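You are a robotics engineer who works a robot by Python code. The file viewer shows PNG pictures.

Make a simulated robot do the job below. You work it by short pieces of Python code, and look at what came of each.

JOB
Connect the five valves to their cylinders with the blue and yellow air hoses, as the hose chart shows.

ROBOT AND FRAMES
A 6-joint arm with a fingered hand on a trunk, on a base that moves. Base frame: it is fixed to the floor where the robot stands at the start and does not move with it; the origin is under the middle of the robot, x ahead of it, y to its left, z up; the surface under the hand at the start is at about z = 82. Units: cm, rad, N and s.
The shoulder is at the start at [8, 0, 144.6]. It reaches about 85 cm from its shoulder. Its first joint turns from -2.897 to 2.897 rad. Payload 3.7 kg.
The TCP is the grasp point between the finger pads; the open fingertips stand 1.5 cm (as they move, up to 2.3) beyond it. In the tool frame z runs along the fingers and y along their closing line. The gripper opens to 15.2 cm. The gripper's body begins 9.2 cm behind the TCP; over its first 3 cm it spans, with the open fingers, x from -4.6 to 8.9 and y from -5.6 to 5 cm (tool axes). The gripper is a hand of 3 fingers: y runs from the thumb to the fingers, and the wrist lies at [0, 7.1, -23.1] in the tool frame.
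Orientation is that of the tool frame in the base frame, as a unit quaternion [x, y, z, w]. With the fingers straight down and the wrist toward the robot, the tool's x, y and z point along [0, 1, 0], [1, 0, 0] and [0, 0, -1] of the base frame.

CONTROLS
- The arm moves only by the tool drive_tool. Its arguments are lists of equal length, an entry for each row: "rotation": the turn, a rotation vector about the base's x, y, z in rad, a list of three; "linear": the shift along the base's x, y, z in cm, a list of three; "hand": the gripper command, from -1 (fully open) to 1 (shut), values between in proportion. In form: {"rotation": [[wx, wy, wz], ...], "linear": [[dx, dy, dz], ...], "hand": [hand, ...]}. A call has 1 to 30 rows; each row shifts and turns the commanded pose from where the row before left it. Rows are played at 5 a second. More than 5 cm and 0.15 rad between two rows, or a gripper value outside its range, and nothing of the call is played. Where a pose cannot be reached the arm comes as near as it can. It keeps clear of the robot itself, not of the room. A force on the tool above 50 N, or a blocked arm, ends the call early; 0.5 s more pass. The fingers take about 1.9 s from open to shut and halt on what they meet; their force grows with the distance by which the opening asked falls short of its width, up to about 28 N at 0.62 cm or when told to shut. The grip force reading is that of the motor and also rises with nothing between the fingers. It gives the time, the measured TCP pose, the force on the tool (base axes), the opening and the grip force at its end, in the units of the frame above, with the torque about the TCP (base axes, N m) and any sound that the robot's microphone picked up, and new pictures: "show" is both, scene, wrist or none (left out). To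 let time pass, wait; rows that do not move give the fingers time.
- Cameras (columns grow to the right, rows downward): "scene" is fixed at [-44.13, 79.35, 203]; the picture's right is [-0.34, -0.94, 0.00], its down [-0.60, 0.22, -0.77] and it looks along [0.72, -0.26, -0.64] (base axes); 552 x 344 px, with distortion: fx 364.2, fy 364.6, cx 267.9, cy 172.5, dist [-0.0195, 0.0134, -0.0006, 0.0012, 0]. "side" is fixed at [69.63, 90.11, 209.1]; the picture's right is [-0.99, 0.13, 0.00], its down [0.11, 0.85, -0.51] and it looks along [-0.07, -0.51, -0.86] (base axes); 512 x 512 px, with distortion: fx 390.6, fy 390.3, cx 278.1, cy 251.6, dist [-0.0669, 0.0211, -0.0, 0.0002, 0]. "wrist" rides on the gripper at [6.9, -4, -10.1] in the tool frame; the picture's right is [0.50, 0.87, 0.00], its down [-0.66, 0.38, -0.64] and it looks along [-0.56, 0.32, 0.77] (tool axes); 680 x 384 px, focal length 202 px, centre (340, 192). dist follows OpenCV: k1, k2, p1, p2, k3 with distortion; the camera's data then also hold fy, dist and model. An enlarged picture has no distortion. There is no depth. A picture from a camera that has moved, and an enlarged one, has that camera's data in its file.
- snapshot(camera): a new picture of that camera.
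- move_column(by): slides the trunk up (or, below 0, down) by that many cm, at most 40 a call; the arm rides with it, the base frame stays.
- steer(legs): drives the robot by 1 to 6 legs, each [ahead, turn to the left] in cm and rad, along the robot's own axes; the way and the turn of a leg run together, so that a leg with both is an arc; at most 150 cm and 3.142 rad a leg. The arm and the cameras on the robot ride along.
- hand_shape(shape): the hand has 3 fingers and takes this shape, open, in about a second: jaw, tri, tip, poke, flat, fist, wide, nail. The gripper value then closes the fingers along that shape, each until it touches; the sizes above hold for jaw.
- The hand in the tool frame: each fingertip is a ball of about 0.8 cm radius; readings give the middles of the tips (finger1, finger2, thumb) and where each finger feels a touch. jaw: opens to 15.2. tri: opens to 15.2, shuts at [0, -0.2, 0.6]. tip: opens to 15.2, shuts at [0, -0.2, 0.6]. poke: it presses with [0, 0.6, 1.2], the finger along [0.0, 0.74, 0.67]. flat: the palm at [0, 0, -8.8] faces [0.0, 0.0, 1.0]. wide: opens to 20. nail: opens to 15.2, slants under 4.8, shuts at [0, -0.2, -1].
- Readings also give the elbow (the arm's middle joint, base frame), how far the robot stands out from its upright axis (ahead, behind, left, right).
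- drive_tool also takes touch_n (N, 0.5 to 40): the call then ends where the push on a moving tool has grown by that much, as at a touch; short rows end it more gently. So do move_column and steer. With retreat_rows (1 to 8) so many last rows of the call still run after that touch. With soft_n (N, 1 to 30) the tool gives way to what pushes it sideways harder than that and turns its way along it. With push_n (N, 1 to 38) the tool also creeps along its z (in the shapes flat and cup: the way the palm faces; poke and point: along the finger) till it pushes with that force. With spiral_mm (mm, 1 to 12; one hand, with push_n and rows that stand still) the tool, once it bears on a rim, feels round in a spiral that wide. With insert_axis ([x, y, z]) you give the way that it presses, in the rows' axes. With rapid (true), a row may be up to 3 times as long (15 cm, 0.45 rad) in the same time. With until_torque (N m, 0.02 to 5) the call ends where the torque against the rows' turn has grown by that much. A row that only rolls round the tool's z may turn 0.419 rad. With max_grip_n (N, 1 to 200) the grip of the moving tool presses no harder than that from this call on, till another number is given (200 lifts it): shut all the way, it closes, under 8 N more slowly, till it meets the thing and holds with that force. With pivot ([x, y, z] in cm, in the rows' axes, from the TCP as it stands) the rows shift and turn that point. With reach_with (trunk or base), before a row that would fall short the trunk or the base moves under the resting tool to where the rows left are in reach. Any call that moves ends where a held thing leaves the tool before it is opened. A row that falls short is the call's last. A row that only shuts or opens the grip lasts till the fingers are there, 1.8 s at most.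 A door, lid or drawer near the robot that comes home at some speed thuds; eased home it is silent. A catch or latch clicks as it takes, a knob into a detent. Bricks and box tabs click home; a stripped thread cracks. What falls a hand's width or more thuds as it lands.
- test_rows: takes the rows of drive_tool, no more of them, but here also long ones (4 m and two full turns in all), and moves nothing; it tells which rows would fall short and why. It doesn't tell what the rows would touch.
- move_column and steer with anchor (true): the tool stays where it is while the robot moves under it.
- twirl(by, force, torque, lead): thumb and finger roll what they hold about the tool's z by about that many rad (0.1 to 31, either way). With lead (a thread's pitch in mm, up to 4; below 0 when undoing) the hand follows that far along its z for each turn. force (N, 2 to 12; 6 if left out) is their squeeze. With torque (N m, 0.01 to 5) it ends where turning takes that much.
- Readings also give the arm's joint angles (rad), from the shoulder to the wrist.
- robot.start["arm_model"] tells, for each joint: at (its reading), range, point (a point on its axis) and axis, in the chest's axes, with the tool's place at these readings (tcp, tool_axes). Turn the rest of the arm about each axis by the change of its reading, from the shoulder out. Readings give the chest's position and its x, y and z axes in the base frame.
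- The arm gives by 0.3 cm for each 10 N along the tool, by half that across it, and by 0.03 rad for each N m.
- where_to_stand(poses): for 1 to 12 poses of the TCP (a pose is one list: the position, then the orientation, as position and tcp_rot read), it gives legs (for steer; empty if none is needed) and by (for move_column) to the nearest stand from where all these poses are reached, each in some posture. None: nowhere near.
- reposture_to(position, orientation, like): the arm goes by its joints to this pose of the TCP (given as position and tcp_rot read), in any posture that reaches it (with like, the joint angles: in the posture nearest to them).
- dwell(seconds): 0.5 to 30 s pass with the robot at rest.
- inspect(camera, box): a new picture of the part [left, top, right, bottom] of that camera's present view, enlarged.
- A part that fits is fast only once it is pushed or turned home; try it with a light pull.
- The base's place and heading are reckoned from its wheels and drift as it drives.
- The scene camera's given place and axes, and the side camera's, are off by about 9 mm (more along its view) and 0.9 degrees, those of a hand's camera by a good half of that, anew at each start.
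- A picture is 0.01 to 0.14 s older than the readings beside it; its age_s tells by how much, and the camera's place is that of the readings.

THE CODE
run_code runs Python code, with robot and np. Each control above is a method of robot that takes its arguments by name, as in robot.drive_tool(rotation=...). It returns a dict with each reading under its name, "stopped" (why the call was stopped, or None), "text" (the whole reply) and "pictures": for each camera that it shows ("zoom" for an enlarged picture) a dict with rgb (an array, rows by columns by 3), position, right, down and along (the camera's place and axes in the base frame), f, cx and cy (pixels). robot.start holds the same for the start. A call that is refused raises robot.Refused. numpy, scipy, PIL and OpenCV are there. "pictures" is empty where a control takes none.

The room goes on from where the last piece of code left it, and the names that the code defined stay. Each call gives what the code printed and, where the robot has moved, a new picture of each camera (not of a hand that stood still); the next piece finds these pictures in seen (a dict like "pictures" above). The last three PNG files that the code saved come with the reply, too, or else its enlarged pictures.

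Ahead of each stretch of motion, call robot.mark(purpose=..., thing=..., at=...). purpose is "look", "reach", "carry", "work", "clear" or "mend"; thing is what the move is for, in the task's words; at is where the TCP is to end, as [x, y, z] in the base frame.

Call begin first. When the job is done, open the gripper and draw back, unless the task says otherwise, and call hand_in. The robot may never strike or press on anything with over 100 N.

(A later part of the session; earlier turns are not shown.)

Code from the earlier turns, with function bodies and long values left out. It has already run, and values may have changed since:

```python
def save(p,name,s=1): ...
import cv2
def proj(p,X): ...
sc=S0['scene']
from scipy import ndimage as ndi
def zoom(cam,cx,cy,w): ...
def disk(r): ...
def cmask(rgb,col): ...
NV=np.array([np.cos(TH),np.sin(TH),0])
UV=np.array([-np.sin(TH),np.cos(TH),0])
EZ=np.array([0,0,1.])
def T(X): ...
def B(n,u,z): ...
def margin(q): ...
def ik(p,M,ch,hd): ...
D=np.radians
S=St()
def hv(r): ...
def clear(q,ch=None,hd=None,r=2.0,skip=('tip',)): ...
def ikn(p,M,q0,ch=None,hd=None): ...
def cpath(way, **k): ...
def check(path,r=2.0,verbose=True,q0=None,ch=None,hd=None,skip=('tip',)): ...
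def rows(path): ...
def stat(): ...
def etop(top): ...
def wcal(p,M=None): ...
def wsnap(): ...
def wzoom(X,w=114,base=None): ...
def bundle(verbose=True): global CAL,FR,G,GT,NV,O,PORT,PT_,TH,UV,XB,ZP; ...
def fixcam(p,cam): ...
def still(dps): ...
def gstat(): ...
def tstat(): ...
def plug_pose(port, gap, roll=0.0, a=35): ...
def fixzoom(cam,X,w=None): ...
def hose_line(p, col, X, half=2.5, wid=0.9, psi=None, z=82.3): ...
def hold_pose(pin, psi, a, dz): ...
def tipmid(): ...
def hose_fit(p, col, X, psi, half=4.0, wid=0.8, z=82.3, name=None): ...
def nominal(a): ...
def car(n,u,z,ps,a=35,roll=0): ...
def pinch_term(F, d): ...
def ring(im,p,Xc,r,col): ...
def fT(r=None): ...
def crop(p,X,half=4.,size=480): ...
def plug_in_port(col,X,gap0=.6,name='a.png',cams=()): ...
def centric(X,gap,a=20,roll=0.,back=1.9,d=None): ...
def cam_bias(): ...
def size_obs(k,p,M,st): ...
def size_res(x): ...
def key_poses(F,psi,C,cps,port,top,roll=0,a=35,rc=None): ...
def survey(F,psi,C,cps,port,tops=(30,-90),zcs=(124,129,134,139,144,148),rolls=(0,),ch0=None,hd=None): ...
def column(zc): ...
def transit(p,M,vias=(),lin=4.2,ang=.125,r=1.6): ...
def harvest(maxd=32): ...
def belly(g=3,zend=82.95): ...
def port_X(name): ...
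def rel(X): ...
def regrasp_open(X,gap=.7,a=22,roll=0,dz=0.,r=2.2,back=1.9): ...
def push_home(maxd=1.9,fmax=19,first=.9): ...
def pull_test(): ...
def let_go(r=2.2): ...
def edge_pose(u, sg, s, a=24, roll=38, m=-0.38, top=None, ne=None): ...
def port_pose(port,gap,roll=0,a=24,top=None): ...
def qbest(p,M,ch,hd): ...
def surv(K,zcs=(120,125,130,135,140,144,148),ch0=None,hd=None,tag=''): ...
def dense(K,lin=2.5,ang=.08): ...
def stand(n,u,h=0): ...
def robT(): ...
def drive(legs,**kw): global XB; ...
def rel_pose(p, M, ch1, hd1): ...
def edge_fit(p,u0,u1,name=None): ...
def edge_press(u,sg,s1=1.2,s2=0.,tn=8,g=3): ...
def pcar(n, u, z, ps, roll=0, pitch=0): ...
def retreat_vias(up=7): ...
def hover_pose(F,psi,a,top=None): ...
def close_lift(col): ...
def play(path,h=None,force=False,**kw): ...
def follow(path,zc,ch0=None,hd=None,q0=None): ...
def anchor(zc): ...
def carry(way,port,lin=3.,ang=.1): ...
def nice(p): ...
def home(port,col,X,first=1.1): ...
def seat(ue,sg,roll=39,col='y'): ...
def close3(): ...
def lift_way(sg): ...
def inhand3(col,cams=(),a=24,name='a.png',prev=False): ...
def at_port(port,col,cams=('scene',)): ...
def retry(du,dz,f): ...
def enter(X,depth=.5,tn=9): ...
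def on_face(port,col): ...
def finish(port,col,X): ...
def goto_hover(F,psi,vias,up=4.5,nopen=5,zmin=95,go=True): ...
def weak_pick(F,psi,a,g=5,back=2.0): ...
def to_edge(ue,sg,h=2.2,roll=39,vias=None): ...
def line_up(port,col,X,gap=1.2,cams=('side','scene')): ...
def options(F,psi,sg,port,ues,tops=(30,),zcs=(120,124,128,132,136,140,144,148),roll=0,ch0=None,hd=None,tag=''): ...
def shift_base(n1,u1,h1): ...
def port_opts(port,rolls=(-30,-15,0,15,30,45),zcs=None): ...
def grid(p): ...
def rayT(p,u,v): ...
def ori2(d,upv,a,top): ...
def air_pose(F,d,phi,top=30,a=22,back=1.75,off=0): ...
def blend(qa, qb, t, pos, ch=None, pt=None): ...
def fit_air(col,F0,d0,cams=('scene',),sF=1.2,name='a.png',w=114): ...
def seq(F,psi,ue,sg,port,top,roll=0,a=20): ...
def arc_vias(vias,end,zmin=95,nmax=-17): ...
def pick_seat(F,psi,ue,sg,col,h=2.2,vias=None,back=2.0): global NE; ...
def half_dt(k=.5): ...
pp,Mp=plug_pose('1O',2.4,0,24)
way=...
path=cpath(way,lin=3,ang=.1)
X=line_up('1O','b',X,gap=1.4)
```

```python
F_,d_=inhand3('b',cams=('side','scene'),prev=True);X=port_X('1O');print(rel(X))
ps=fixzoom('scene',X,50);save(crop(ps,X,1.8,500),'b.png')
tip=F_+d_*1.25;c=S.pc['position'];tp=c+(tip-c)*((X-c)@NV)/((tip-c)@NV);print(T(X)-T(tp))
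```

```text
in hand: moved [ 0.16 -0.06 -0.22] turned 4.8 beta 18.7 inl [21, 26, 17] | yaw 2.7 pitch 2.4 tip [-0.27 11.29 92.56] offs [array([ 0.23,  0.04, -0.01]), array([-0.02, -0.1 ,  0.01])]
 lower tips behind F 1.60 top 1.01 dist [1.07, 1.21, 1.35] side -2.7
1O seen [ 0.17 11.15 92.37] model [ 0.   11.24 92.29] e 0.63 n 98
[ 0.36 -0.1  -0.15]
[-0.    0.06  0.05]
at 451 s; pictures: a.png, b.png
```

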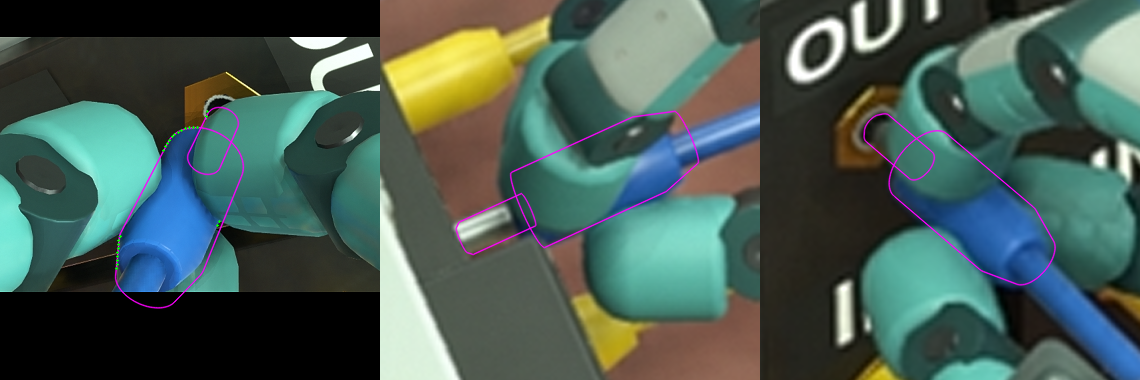

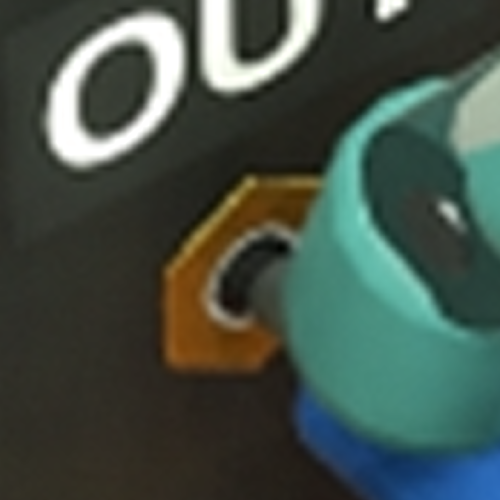

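```python
def retry(du,dz,f):
    b=f/12+.1;p0=S.p.copy()
    r=play(still([-b*.6*NV,-b*.4*NV+.5*(du*UV+dz*EZ),.5*(du*UV+dz*EZ),.2*NV,.22*NV,.22*NV,0*EZ]));dep=(S.p-p0)@NV;print('moved',T(S.p)-T(p0),end=' ');gstat();return dep
dep=retry(.22,.22,4.5)
if -fT()[0]<4.2: print(home('1O','b',X,first=1.3+fT()[0]/12))
else: S.wp=wsnap();save(np.hstack([crop(wcal(wzoom(X)),X,1.5,500),crop(fixzoom('scene',X,50),X,1.8,500)]),'b.png')
```

```text
moved [0.35 0.26 0.3 ] F [-2.4   0.04  0.2 ] w 1.18 g 16.5 tips r [1.23 1.23 1.26] z [0.48 0.49 0.44] touch [[0.61, 0.46, 0.56], [-0.64, 0.38, 0.5], [0.06, -0.69, 0.45]] 
 push 1.10 moved 0.67 [-14.4  -1.4   1.5] None
HEARD snap
 push 1.40 moved 1.11 [-11.9  -1.5  -0.2] snap
F [-11.94  -1.51  -0.2 ] w 1.22 g 23.9 tips r [1.23 1.23 1.07] z [0.48 0.49 0.52] touch [[0.61, 0.34, 0.64], [-0.64, 0.45, 0.52], [0.05, -0.71, 0.44]] 
pull [8.3 0.9 0.7] moved -0.11
F [0.79 0.17 0.  ] w 2.89 g 0.1 tips r [2.19 2.46 2.21] z [0.61 0.63 0.55] touch None 
gap 0.22 yaw -0.0 pitch -0.8 inl [87]
9 seated
True
at 458 s; pictures: scene, wrist, side, a.png, c.png
```

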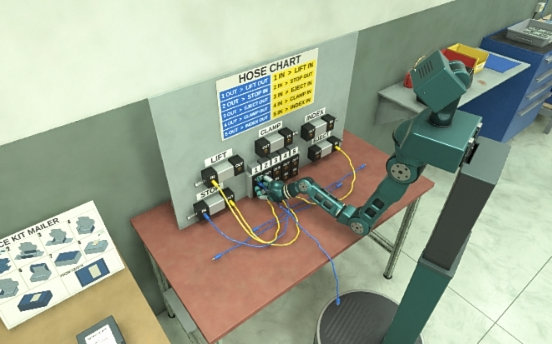

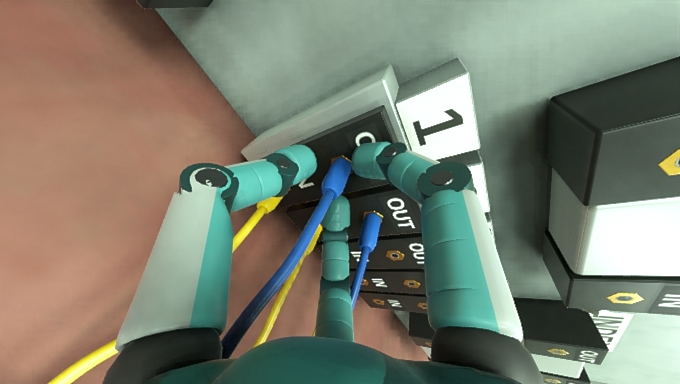

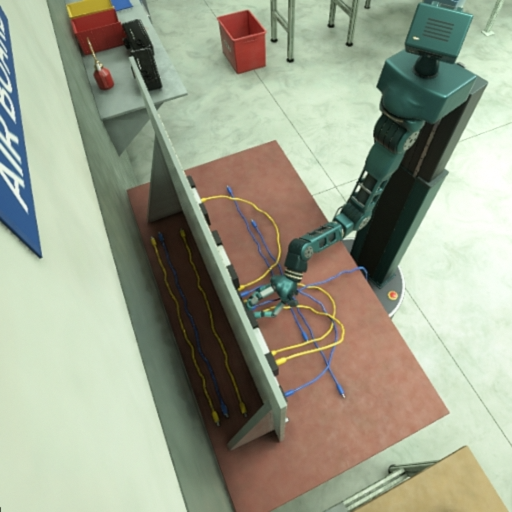

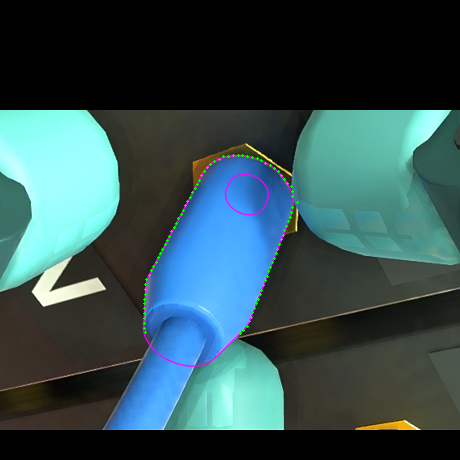

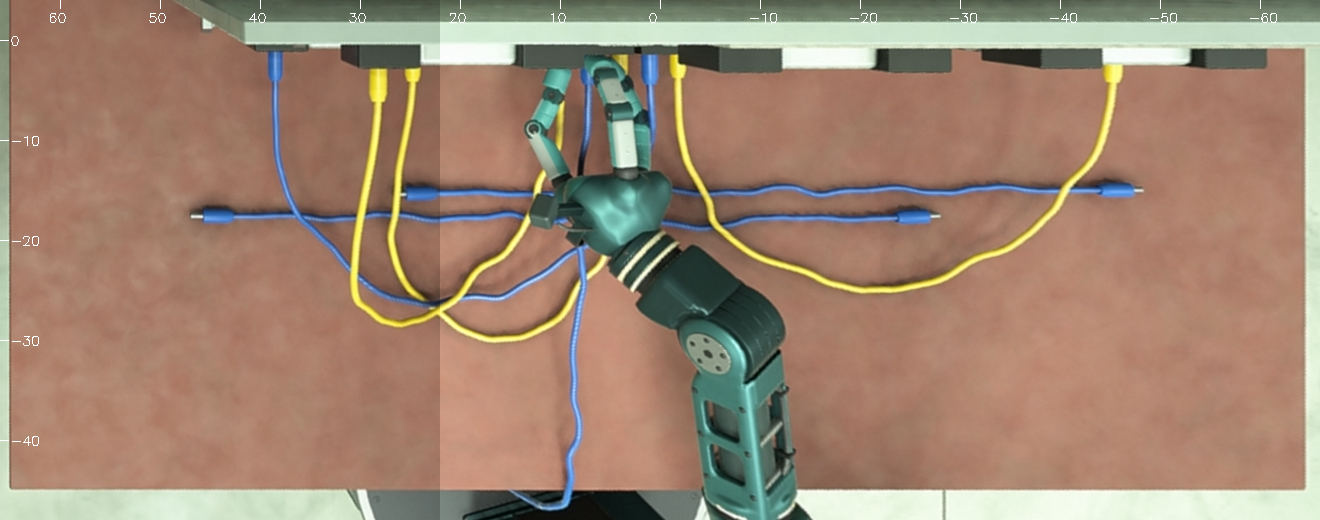

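```python
def hang_find(col,ug,name='c.png'):
    base=fixcam(sc,'scene');uv=proj(base,B(-53,ug,62));p=fixcam(zoom('scene',uv[0],uv[1],70),'scene');m=ndi.binary_opening(cmask(p['rgb'],col),disk(6));L,n=ndi.label(m)
    cs=np.array(ndi.center_of_mass(m,L,range(1,n+1)));c=cs[np.linalg.norm(cs-[172,276],axis=1).argmin()];o,d=rayT(p,c[1]+.5,c[0]+.5)
    im=p['rgb'].copy();cv2.circle(im,(int(c[1]),int(c[0])),4,(255,0,0),1);save(im,name)
    for z in(57,60,63): print((o+d*(z-o[2])/d[2]).round(1),end=' ')
    return o,d
o,d=hang_find('b',10)
ps=fixcam(zoom('scene',325,270,130),'scene');pd=fixcam(zoom('side',366,272,60),'side');save(grid(ps),'a.png',2);save(grid(pd),'b.png')
```

```text
[-52.3   7.1  57. ] [-53.3   8.6  60. ] [-54.3  10.2  63. ]
at 458 s; pictures: c.png, a.png, b.png
```

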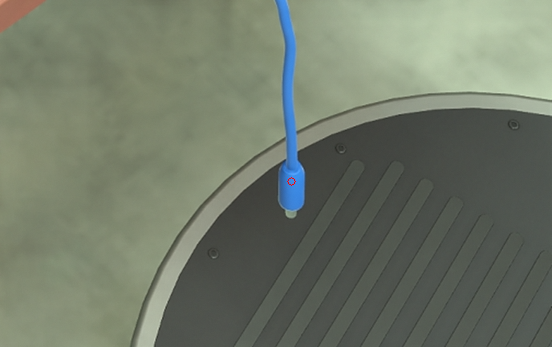

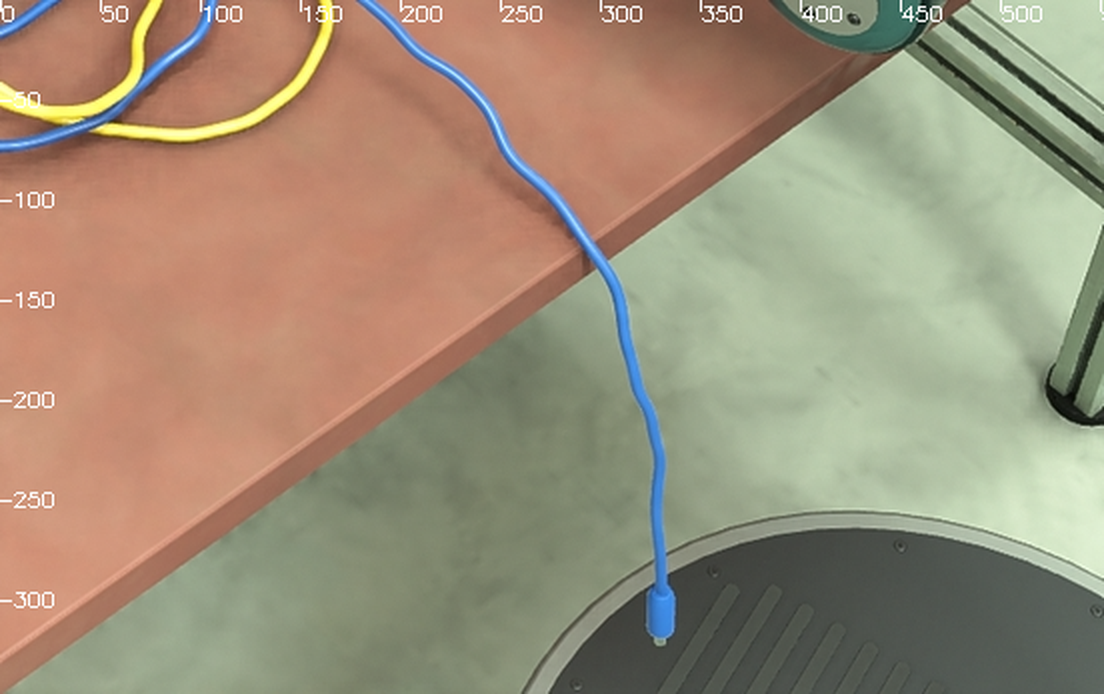

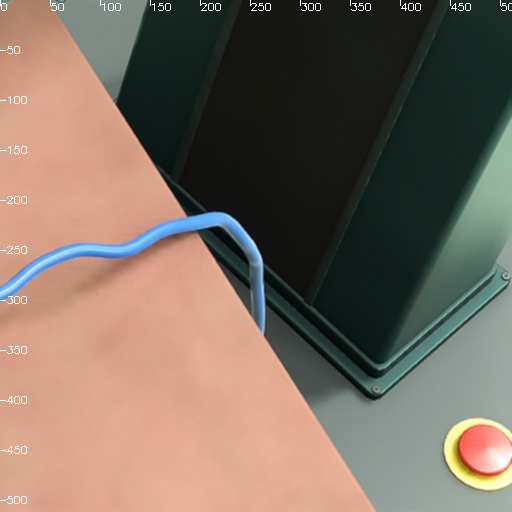

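```python
Fh=B(-53.5,8.9,58.6);dh=-.13*NV-.99*EZ;dh/=np.linalg.norm(dh)
def air_opts(Fh,dh,zcs=(125,131,137),tops=(30,-90),phis=(90,120,150,180,-150,-135,-120,-100),ch0=None,hd=None):
  for top in tops:
    for phi in phis:
        K=[air_pose(Fh,dh,phi,top,a=28,off=3.5),air_pose(Fh,dh,phi,top,a=28)];s=''
        for zc in zcs:
            ch=(S.ch if ch0 is None else ch0).copy();ch[2]=zc
            for o in follow(dense(K),zc,ch0,hd):
                if o[0]>0: s+=' | %d: %.2f w%.1f c%.1f'%(zc,o[0],o[3][4],clear(o[3],ch,S.hd if hd is None else hd,2.5)[0])
        if s: print(top,phi,'wrist',T(K[0][0]+K[0][1]@np.array([0,7.07,-23.05])).round(0),'cam',T(K[0][0]+K[0][1]@np.array([7.6,-4.4,-10.9])).round(0),s)
air_opts(Fh,dh)
```

```text
30 150 wrist [-63.  23.  81.] cam [-67.   9.  70.]  | 131: 0.03 w-2.0 c8.2
30 180 wrist [-68.  15.  82.] cam [-65.   1.  70.]  | 131: 0.03 w-1.9 c8.9 | 137: 0.14 w-1.5 c8.9
30 -150 wrist [-69.   5.  82.] cam [-59.  -4.  69.]  | 131: 0.14 w-1.8 c8.2 | 137: 0.41 w-1.5 c8.2
30 -135 wrist [-67.   1.  82.] cam [-56.  -6.  69.]  | 125: 0.03 w-1.8 c5.6 | 131: 0.22 w-1.6 c7.4 | 137: 0.47 w-1.4 c7.4
30 -120 wrist [-65.  -3.  81.] cam [-52.  -6.  68.]  | 125: 0.11 w-1.6 c3.7 | 131: 0.29 w-1.5 c6.5 | 137: 0.34 w-1.3 c6.5
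-90 90 wrist [-50.  17.  84.] cam [-45.  22.  67.]  | 125: 0.16 w-1.3 c0.9 | 131: 0.22 w-1.1 c0.9 | 137: 0.31 w-0.8 c0.9
-90 120 wrist [-54.  16.  85.] cam [-52.  24.  68.]  | 125: 0.53 w-1.3 c3.2 | 131: 0.60 w-1.1 c3.2 | 137: 0.66 w-0.9 c3.2 | 137: 0.07 w0.9 c3.2
-90 150 wrist [-57.  13.  85.] cam [-59.  22.  69.]  | 125: 0.59 w-1.4 c4.9 | 131: 0.67 w-1.2 c4.9 | 137: 0.80 w-0.9 c4.9 | 137: 0.02 w0.9 c4.9
-90 180 wrist [-58.   9.  85.] cam [-65.  16.  70.]  | 125: 0.53 w-1.5 c5.6 | 131: 0.61 w-1.3 c5.6 | 137: 0.74 w-1.0 c5.6
-90 -150 wrist [-57.   5.  85.] cam [-67.   9.  70.]  | 125: 0.38 w-1.6 c4.9 | 131: 0.47 w-1.4 c4.9 | 137: 0.62 w-1.1 c4.9
-90 -135 wrist [-56.   3.  85.] cam [-66.   5.  70.]  | 125: 0.26 w-1.6 c4.2 | 131: 0.36 w-1.4 c4.2 | 137: 0.53 w-1.2 c4.2
-90 -120 wrist [-54.   2.  85.] cam [-65.   2.  70.]  | 125: 0.05 w-1.6 c3.2 | 131: 0.17 w-1.4 c3.2 | 137: 0.35 w-1.2 c3.2
-90 -100 wrist [-52.   1.  84.] cam [-62.  -2.  70.]  | 137: 0.12 w-1.2 c1.7
at 458 s; pictures: none, as the robot has not moved
```

```python
pq,Mq=air_pose(Fh,dh,160,-90,a=28,off=3.6);qg=[q for q in ik(pq,Mq,S.ch,S.hd) if margin(q)>0][0];print(qg,S.q)
for roll in(-135,-120,-105,-90,-60,-30,0):
    print(roll,[(q.round(2).tolist(),round(margin(q),2),clear(q)) for q in ik(*port_pose('LIFT_OUT',0,roll,a=20,top=-90),S.ch,S.hd) if margin(q)>0])
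v=[(S.cp-3*NV+2.5*EZ,S.cM),(S.cp-8*NV+6*EZ+2*UV,S.cM)];qa=ikn(*v[-1],S.q)
K=v+[blend(qa,qg,.3,B(-30,20,96)),blend(qa,qg,.62,B(-53,24,84)),blend(qa,qg,.9,B(-58.5,15,68)),(pq,Mq)]
path=cpath(K,lin=3.8,ang=.115);check(path,2.6);print(follow(path,S.ch[2],q0=S.q))
print(robot.test_rows(rotation=rows((path[0][1::2],path[1][1::2]))[0].tolist(),linear=rows((path[0][1::2],path[1][1::2]))[1].tolist(),hand=[S.h]*len(path[0][1::2]))['text'][:400])
```

```text
[-1.36 -0.26  1.51  0.35 -1.17  1.86] [ 0.    0.18  1.7   0.54 -1.    0.73]
-135 [([-0.49, 0.33, 1.53, -0.79, -0.73, 1.59], np.float64(1.04), (3.7, 'finger', 'LIFT')), ([-0.49, 0.33, 1.53, 2.36, 0.73, -1.55], np.float64(0.23), (3.7, 'finger', 'LIFT'))]
-120 [([-0.49, 0.33, 1.53, -0.8, -0.65, 1.85], np.float64(1.03), (3.6, 'finger', 'LIFT')), ([-0.49, 0.33, 1.53, 2.34, 0.65, -1.29], np.float64(0.31), (3.6, 'finger', 'LIFT'))]
-105 [([-0.5, 0.34, 1.54, -0.86, -0.58, 2.14], np.float64(0.87), (3.6, 'finger', 'LIFT')), ([-0.5, 0.34, 1.54, 2.28, 0.58, -1.01], np.float64(0.38), (3.6, 'finger', 'LIFT'))]
-90 [([-0.5, 0.34, 1.55, -0.96, -0.52, 2.46], np.float64(0.54), (3.6, 'finger', 'LIFT')), ([-0.5, 0.34, 1.55, 2.18, 0.52, -0.68], np.float64(0.44), (3.6, 'finger', 'LIFT'))]
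-60 [([-0.49, 0.34, 1.57, 1.88, 0.48, 0.07], np.float64(0.48), (3.6, 'finger', 'LIFT'))]
-30 [([-0.48, 0.34, 1.61, -1.55, -0.55, -2.34], np.float64(0.66), (3.6, 'finger', 'LIFT')), ([-0.48, 0.34, 1.61, 1.6, 0.55, 0.8], np.float64(0.41), (3.7, 'finger', 'LIFT'))]
0 [([-0.47, 0.32, 1.63, -1.66, -0.69, -1.76], np.float64(0.93), (3.7, 'finger', 'LIFT')), ([-0.47, 0.32, 1.63, 1.48, 0.69, 1.38], np.float64(0.27), (3.7, 'finger', 'LIFT'))]
rows 25 joint margin 0.07 max step 0.14 clear (3.8, 'finger', 'valves', 0) end q [-1.36 -0.26  1.51  0.35 -1.17  1.86]
[(0.07, 0.14, array([ 0.  ,  0.18,  1.7 ,  0.54, -1.  ,  0.73]), array([-1.36, -0.26,  1.51,  0.35, -1.17,  1.86]))]
every row is in reach
fingertips at the last pose, as now bent (base frame): [[21.4, 25.9, 62.0], [21.3, 21.9, 62.1], [18.3, 24.1, 60.9]]
at 458 s; pictures: scene, wrist, side
```

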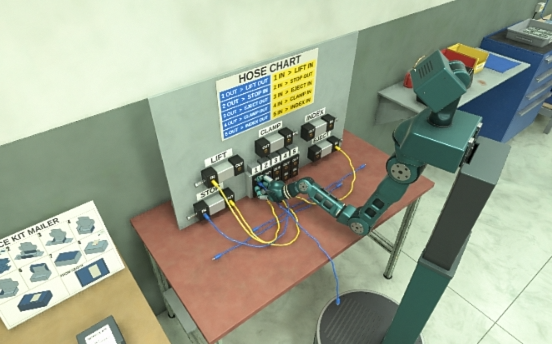

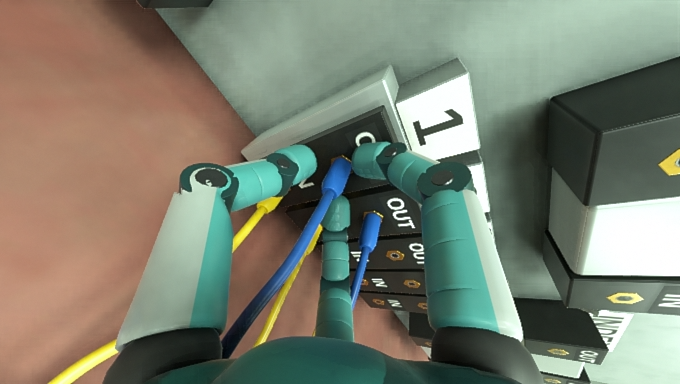

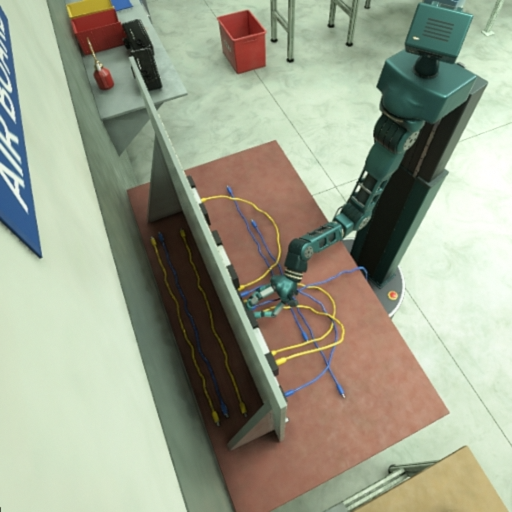

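```python
def ttest(path):
    k=int(np.ceil(len(path[0])/30));w,l=rows((path[0][::-k][::-1],path[1][::-k][::-1]));return robot.test_rows(rotation=w.tolist(),linear=l.tolist(),hand=[S.h]*len(w))['text'].split('\n')[0]
for phi in(-138,-125):
    pq,Mq=air_pose(Fh,dh,phi,30,a=27,off=3.4);qg=[q for q in ik(pq,Mq,S.ch,S.hd) if margin(q)>0][0]
    K=v+[blend(qa,qg,.3,B(-28,24,95)),blend(qa,qg,.62,B(-54,26,81)),blend(qa,qg,.9,B(-59,14,66.5)),(pq,Mq)]
    path=cpath(K,lin=3.8,ang=.115);check(path,2.6);print(ttest(path))
```

```text
rows 36 joint margin -0.01 max step 0.15 clear (3.8, 'finger', 'valves', 0) end q [-2.22 -0.33  1.4  -0.51 -1.79 -0.1 ]
every row is in reach
rows 38 joint margin 0.05 max step 0.14 clear (3.8, 'finger', 'valves', 0) end q [-2.39 -0.42  1.43 -0.56 -1.71 -0.1 ]
every row is in reach
at 458 s; pictures: scene, wrist, side
```

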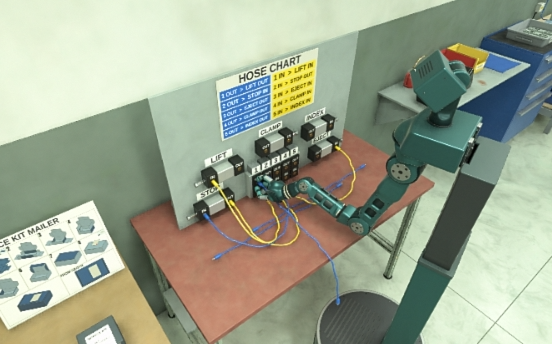

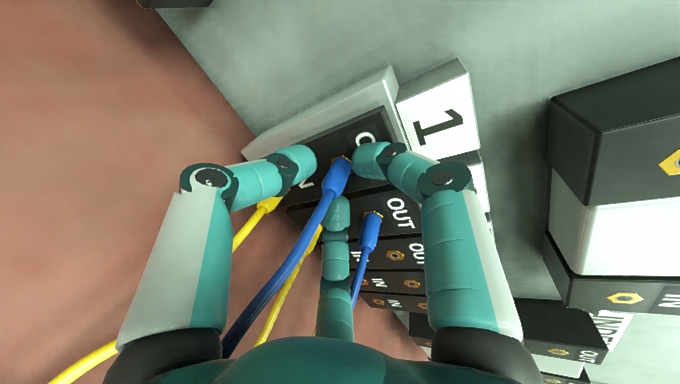

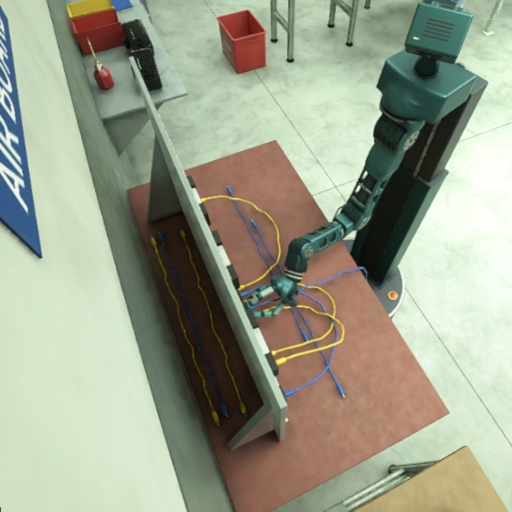

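```python
v=[(S.cp-3*NV+2.3*EZ,S.cM),(S.cp-7*NV+3.5*EZ+1*UV,S.cM)]
robot.mark(purpose='clear',thing='blue hose in valve 1 OUT',at=v[-1][0].tolist())
play(cpath(v,lin=3,ang=.1),hv(2.3));column(137.5);qa=S.q.copy()
pq,Mq=air_pose(Fh,dh,-132,30,a=27,off=3.4);qg=[q for q in ik(pq,Mq,S.ch,S.hd) if margin(q)>0][0]
K=[blend(qa,qg,.3,B(-28,22,96)),blend(qa,qg,.62,B(-54,24,82)),blend(qa,qg,.9,B(-59,13,67)),(pq,Mq)]
path=cpath(K,lin=3.8,ang=.115);o=check(path,2.8);assert o[0]>.05 and o[2][0]>2
robot.mark(purpose='reach',thing=S.thing,at=pq.tolist());play(path,hv(2.9));stat()
S.wp=wsnap();save(S.wp,'b.png',2)
```

```text
rows 34 joint margin 0.17 max step 0.13 clear (4.8, 'finger', 'table', 14) end q [-2.31 -0.21  0.96 -0.52 -1.5   0.05]
T [-55.47   6.11  60.99] err [ 0.17 -0.02 -0.15] 0.007 F [0.72 0.29 0.5 ] q [-2.31 -0.2   0.94 -0.52 -1.49  0.06] zc 137.35 tips r [2.91 2.88 2.96] z [0.63 0.62 0.58] grip 0.0
at 468 s; pictures: scene, wrist, side, b.png
```

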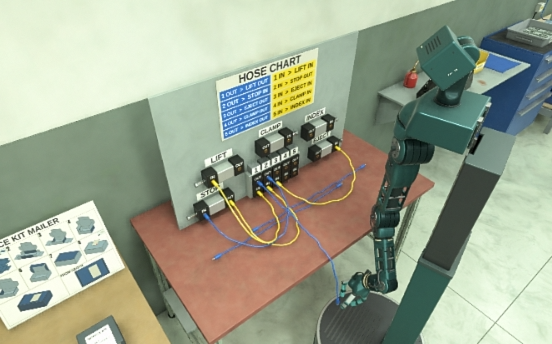

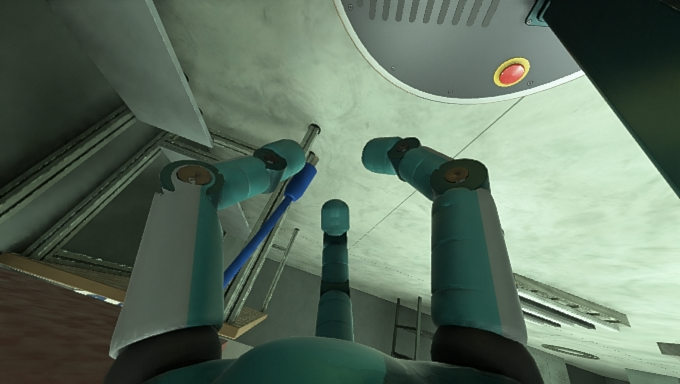

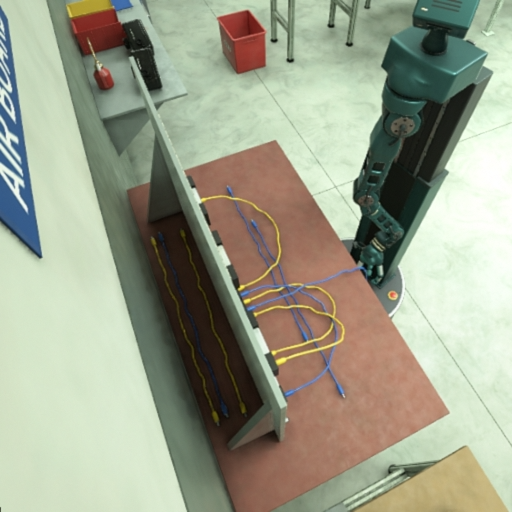

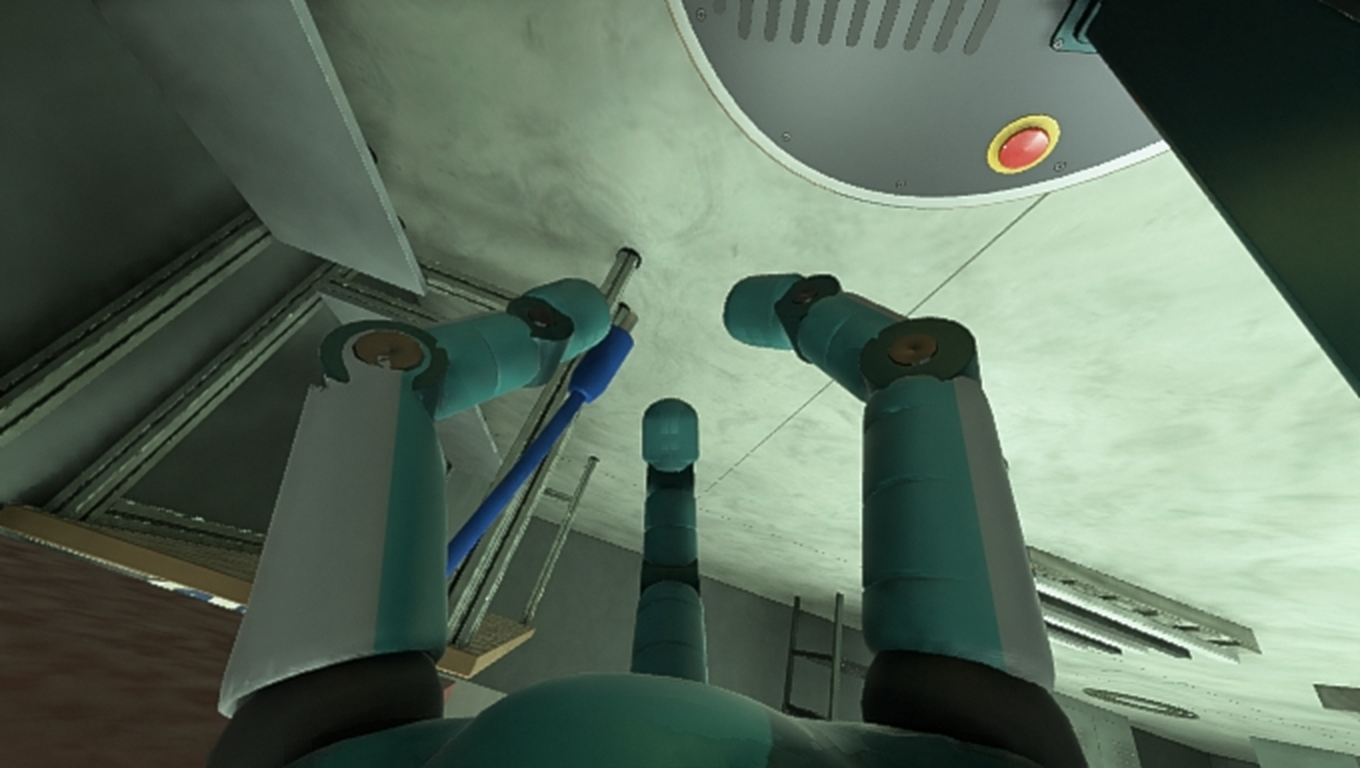

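```python
def air_take(col,Fh,dh,phi,a=27):
    Fh,dh=fit_air(col,Fh,dh,sF=1.)
    pg,Mg=air_pose(Fh,dh,phi,S.top,a=a,back=1.75,off=-.15);off=S.cp-S.p
    path=cpath([(pg+off,Mg)],lin=1.2,ang=.06,ease=1);n=len(path[0]);play(path,[S.h]*(n-1)+[hv(2.3)])
    Fh,dh=fit_air(col,Fh,dh,cams=(),sF=.8,name='c.png');e=S.M.T@(Fh-1.75*dh-(S.p+S.M@S.tips.mean(0)));print('plug from centre (tool)',e,'toward top %.2f'%(e@etop(S.top)));return Fh,dh,e
Fh,dh,e=air_take('b',Fh,dh,-132)
```

```text
F [-53.33   8.65  58.47] d [-0.13 -0.04 -0.99] [99, 58] [array([ 0.12, -0.04,  0.02])]
F [-53.11   8.51  58.44] d [-0.13 -0.06 -0.99] [95] []
plug from centre (tool) [ 0.14 -0.18  0.15] toward top 0.03
at 470 s; pictures: scene, wrist, side, a.png, c.png
```

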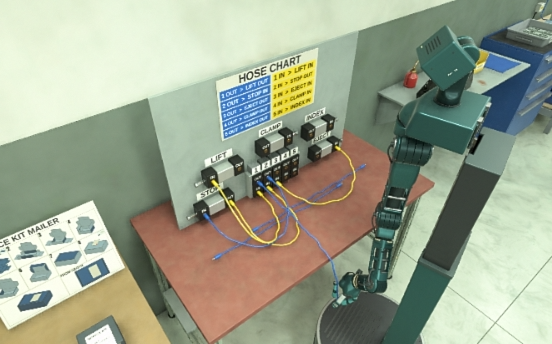

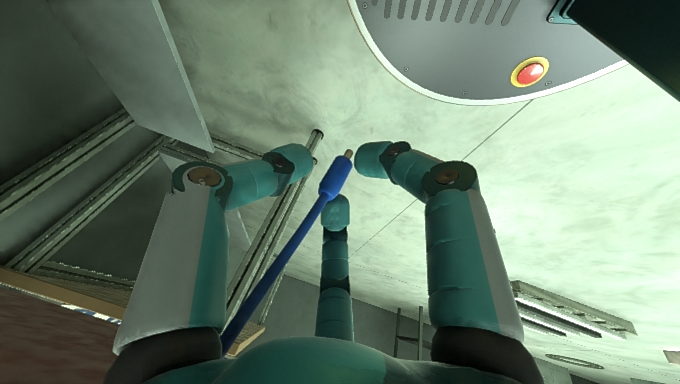

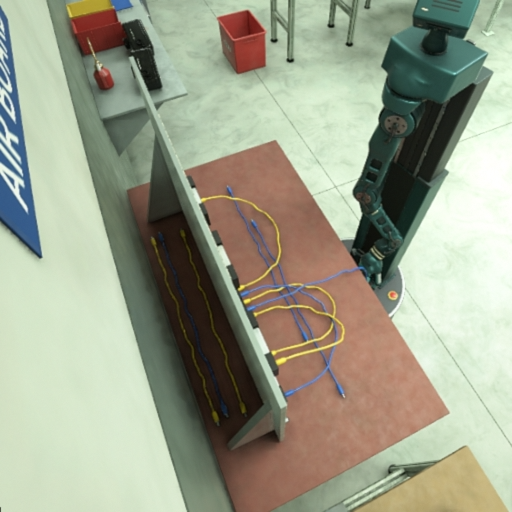

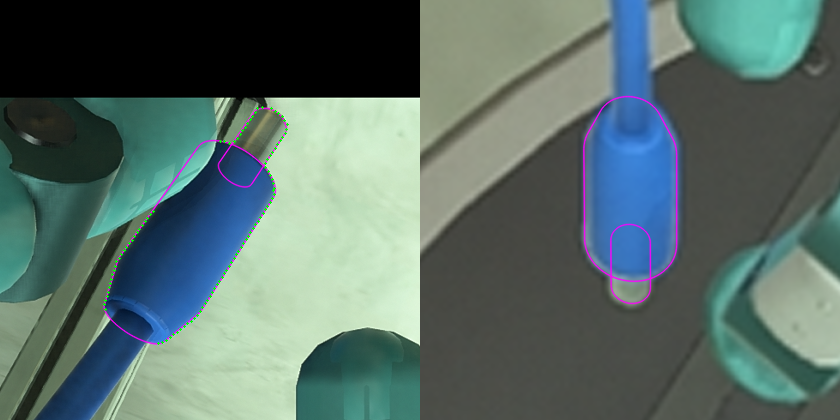

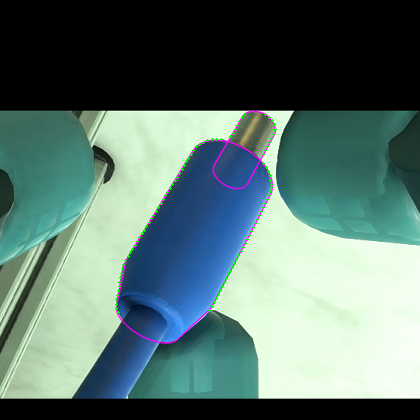

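```python
def air_close(e,dh):
    et=etop(S.top);dp=S.M@(e*[.6,.6,1]+np.array([0,0,.2])-.2*et)
    play(still([dp/2,dp/2]+[0*EZ]*4),[hv(2.1),hv(1.7)]+[hv(1.0)]*4,max_grip_n=16);tstat()
air_close(e,dh);F_,d_=inhand3('b',cams=(),a=22)
def air_way(port,us,roll=0,qnear=None):
    pp,Mp=plug_pose(port,2.2,D(roll),24);qp=qbest(pp,Mp,S.ch,S.hd) if qnear is None else ikn(pp,Mp,qnear);qg=S.q.copy();t=PT_[port]
    return [blend(qg,qp,.16,B(-54.5,us[0],69),pt=S.Ft),blend(qg,qp,.45,B(-50,us[1],87),pt=S.Ft),blend(qg,qp,.72,B(-31,us[2],t[2]-3),pt=S.Ft),blend(qg,qp,.95,B(-11,t[1],t[2]+.3),pt=S.Ft),(pp,Mp)]
K=air_way('LIFT_OUT',(15,24,21));path=cpath(K,lin=3,ang=.1);check(path,1.4);print(follow(path,S.ch[2],q0=S.q),ttest(path))
for p,M in zip(path[0][::4],path[1][::4]): dd=M@S.dt;print(T(p+M@S.Ft).round(0),np.array([dd@NV,dd@UV,dd[2]]).round(1),'cam',T(p+M@np.array([7.6,-4.4,-10.9])).round(0))
```

```text
F [-0.51  0.37  0.  ] w 1.1 g 15.7 tips r [1.23 1.16 1.24] z [0.63 0.49 0.54] touch [[0.72, 0.37, 0.74], [-0.66, 0.31, 0.51], [0.02, -0.8, 0.46]] 
 tips [[-53.69, 8.13, 59.63], [-53.33, 10.0, 60.46], [-51.74, 8.67, 60.29]] touch [[-53.39, 8.45, 59.67], [-53.11, 9.63, 60.36], [-52.18, 8.72, 60.31]]
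in hand: moved [-0.01  0.    0.02] turned 0.0 beta 17.9 inl [32] | yaw 105.5 pitch -84.8 tip [-52.7    9.11  57.23] offs []
 lower tips behind F 1.87 top 1.20 dist [1.29, 1.36, 0.91] side -0.4
rows 40 joint margin 0.06 max step 0.12 clear (5.8, 'finger', 'table', 12) end q [-0.31  0.26  1.84  0.14 -1.11  1.23]
[(0.06, 0.12, array([-1.94, -0.18,  0.91, -0.74, -1.35, -0.17]), array([-0.31,  0.26,  1.84,  0.14, -1.11,  1.23]))] every row is in reach
[-53.   9.  59.] [-0.   0.1 -1. ] cam [-53.  -2.  69.]
[-54.  13.  65.] [-0.1  0.3 -0.9] cam [-57.  -0.  73.]
[-54.  16.  72.] [-0.1  0.5 -0.8] cam [-60.   3.  77.]
[-53.  20.  78.] [ 0.   0.7 -0.7] cam [-62.   8.  82.]
[-51.  23.  84.] [ 0.2  0.8 -0.6] cam [-63.  14.  87.]
[-48.  24.  91.] [ 0.4  0.8 -0.4] cam [-62.  19.  93.]
[-40.  23.  98.] [ 0.6  0.7 -0.2] cam [-55.  21. 100.]
[-30.  21. 102.] [ 0.8  0.6 -0.1] cam [-45.  23. 106.]
[-21.  21. 104.] [ 0.9  0.3 -0. ] cam [-34.  26. 109.]
[ -9.  21. 105.] [ 1.   0.1 -0. ] cam [-21.  28. 112.]
at 472 s; pictures: scene, wrist, side, a.png
```

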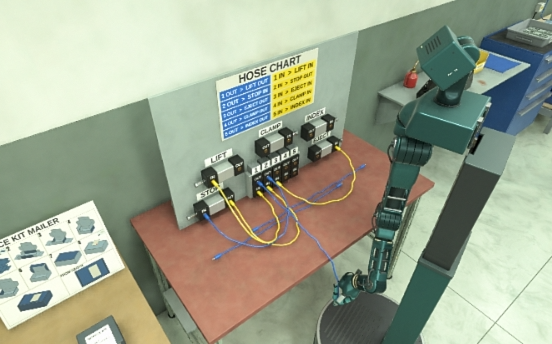

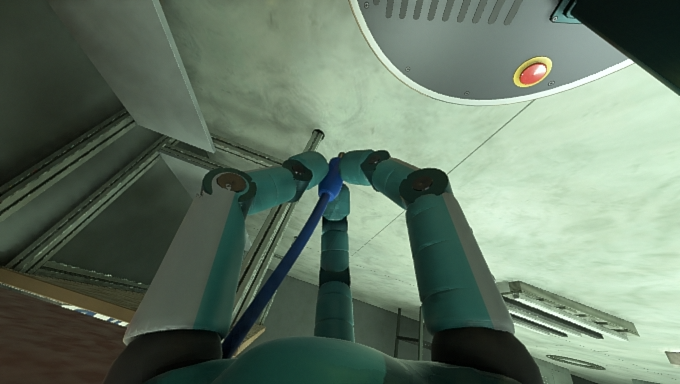

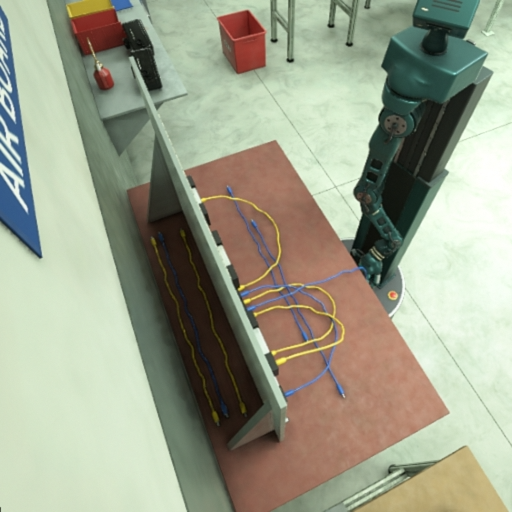

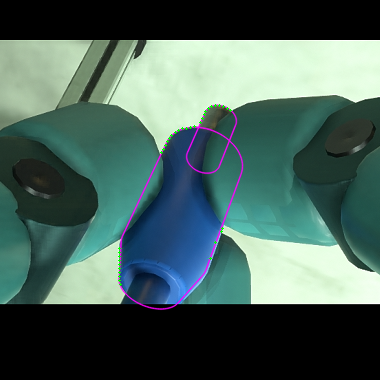

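```python
carry(K,'LIFT_OUT')
X=at_port('LIFT_OUT','b',cams=('side','scene'))
```

```text
rows 40 joint margin 0.06 max step 0.12 clear (5.8, 'finger', 'table', 12) end q [-0.31  0.26  1.84  0.14 -1.11  1.23]
body/joint margin (0.06, 0.12)
T [ -5.27  20.26 105.12] err [0.35 0.09 0.01] 0.010 F [-0.73  0.34  0.6 ] q [-0.3   0.27  1.84  0.14 -1.12  1.23] zc 137.35 tips r [1.23 1.16 1.24] z [0.63 0.49 0.54] grip 16.2 
F [-0.73  0.34  0.6 ] w 1.09 g 16.2 tips r [1.23 1.16 1.24] z [0.63 0.49 0.54] touch [[0.76, 0.33, 0.75], [-0.43, 0.34, 0.47], [0.07, -0.87, 0.44]] 
ports [('LIFT_OUT', [-0.07, -0.1, 0.08])]
LIFT_OUT seen [ -0.09  20.5  104.9 ] model [  0.    20.57 104.84] e 0.71 n 188
in hand: moved [-0.27  0.27 -0.44] turned 3.8 beta 14.5 inl [31, 43, 23] | yaw -1.5 pitch -3.9 tip [ -2.31  20.17 104.77] offs [array([-0.04, -0.08,  0.05]), array([-0.01, -0.06,  0.  ])]
 lower tips behind F 1.39 top 0.82 dist [1.19, 1.09, 1.27] side -1.8
rel [2.27 0.31 0.11]
at 481 s; pictures: scene, wrist, side, a.png, b.png
```

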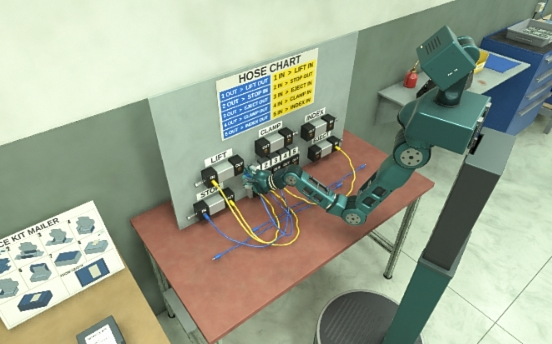

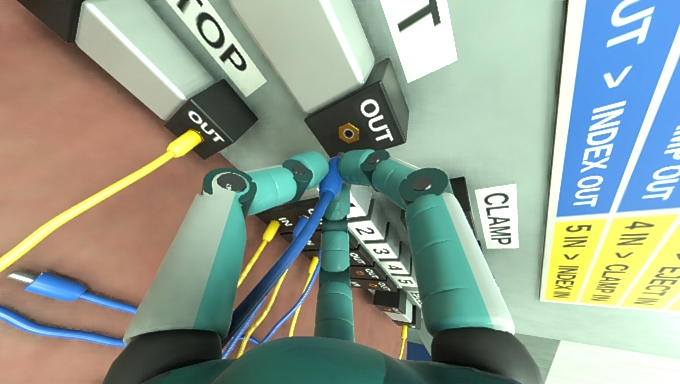

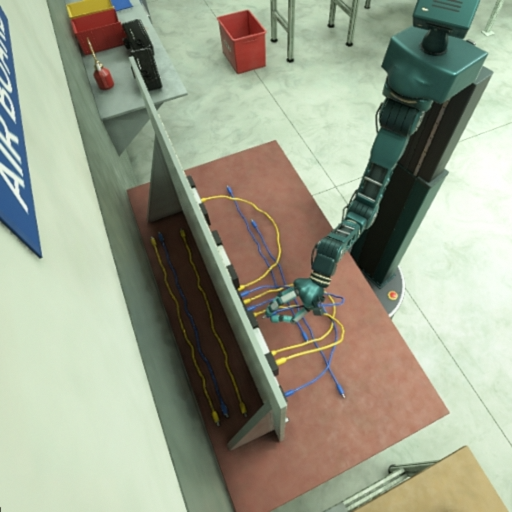

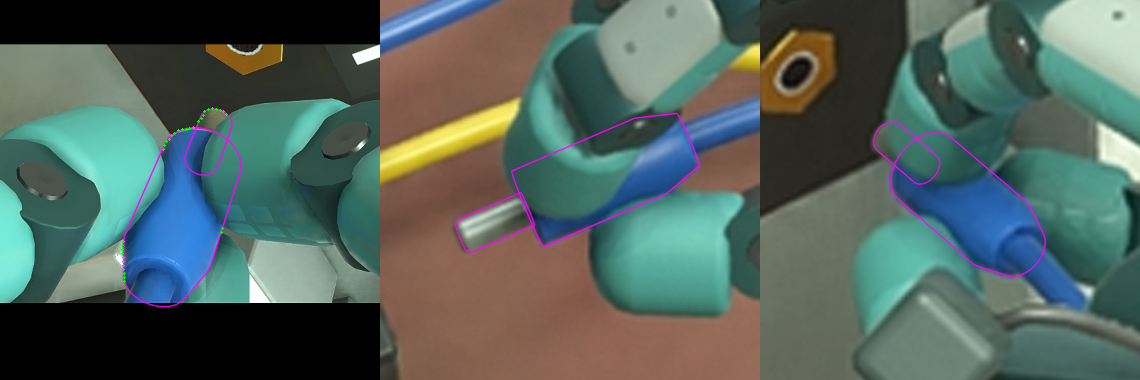

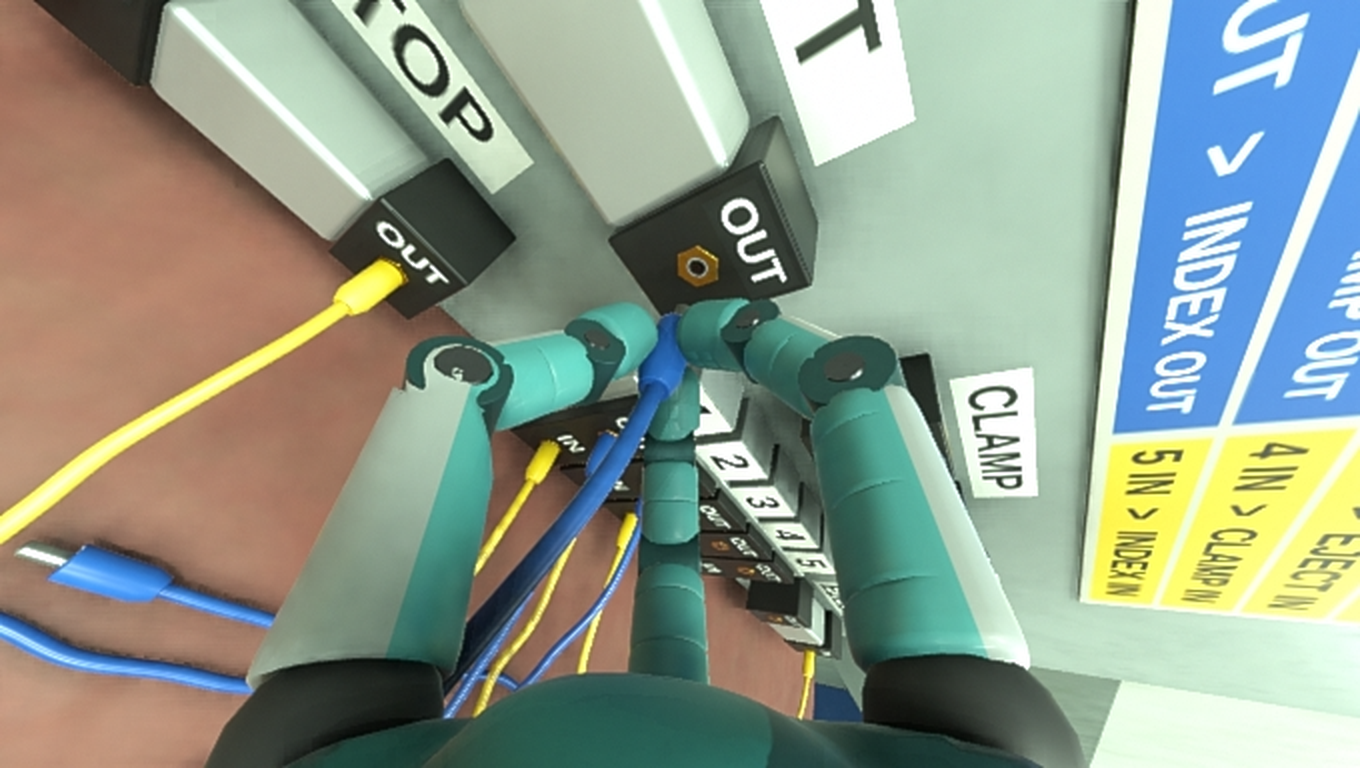

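```python
X=line_up('LIFT_OUT','b',X,gap=1.4)
if np.abs(rel(X)[1:]).max()<.3: print(finish('LIFT_OUT','b',X))
```

```text
LIFT_OUT seen [ -0.09  20.56 104.85] model [  0.    20.57 104.84] e 0.84 n 172
in hand: moved [ 0.05 -0.05  0.05] turned 0.5 beta 14.6 inl [26, 44, 24] | yaw 0.4 pitch 0.4 tip [ -1.57  20.48 104.83] offs [array([0.05, 0.01, 0.03]), array([-0.04, -0.02, -0.04])]
 lower tips behind F 1.44 top 0.87 dist [1.18, 1.15, 1.22] side -1.4
rel [ 1.53  0.06 -0.01]
entered 0.28, stopped False F [-3.35  0.03  1.5 ] w 1.1 g 16.0 tips r [1.23 1.16 1.24] z [0.63 0.49 0.54] touch [[0.74, 0.28, 0.68], [-0.53, 0.29, 0.5], [-0.07, -0.8, 0.55]] 
 push 1.07 moved 0.63 [-16.4  -3.1   1.2] None
HEARD snap
 push 1.37 moved 0.91 [-13.6  -3.2   1.4] snap
F [-13.63  -3.16   1.4 ] w 1.18 g 24.0 tips r [1.1  1.07 1.31] z [0.5  0.55 0.5 ] touch [[0.69, 0.3, 0.58], [-0.5, 0.25, 0.4], [0.06, -0.8, 0.39]] 
pull [ 6.3 -0.4  2.3] moved -0.03
F [ 0.32 -0.31  0.4 ] w 2.87 g 0.1 tips r [2.28 2.15 2.24] z [0.61 0.58 0.57] touch None 
gap 0.00 yaw -0.8 pitch 0.7 inl [85]
10 seated
True
at 489 s; pictures: scene, wrist, side, a.png, c.png
```

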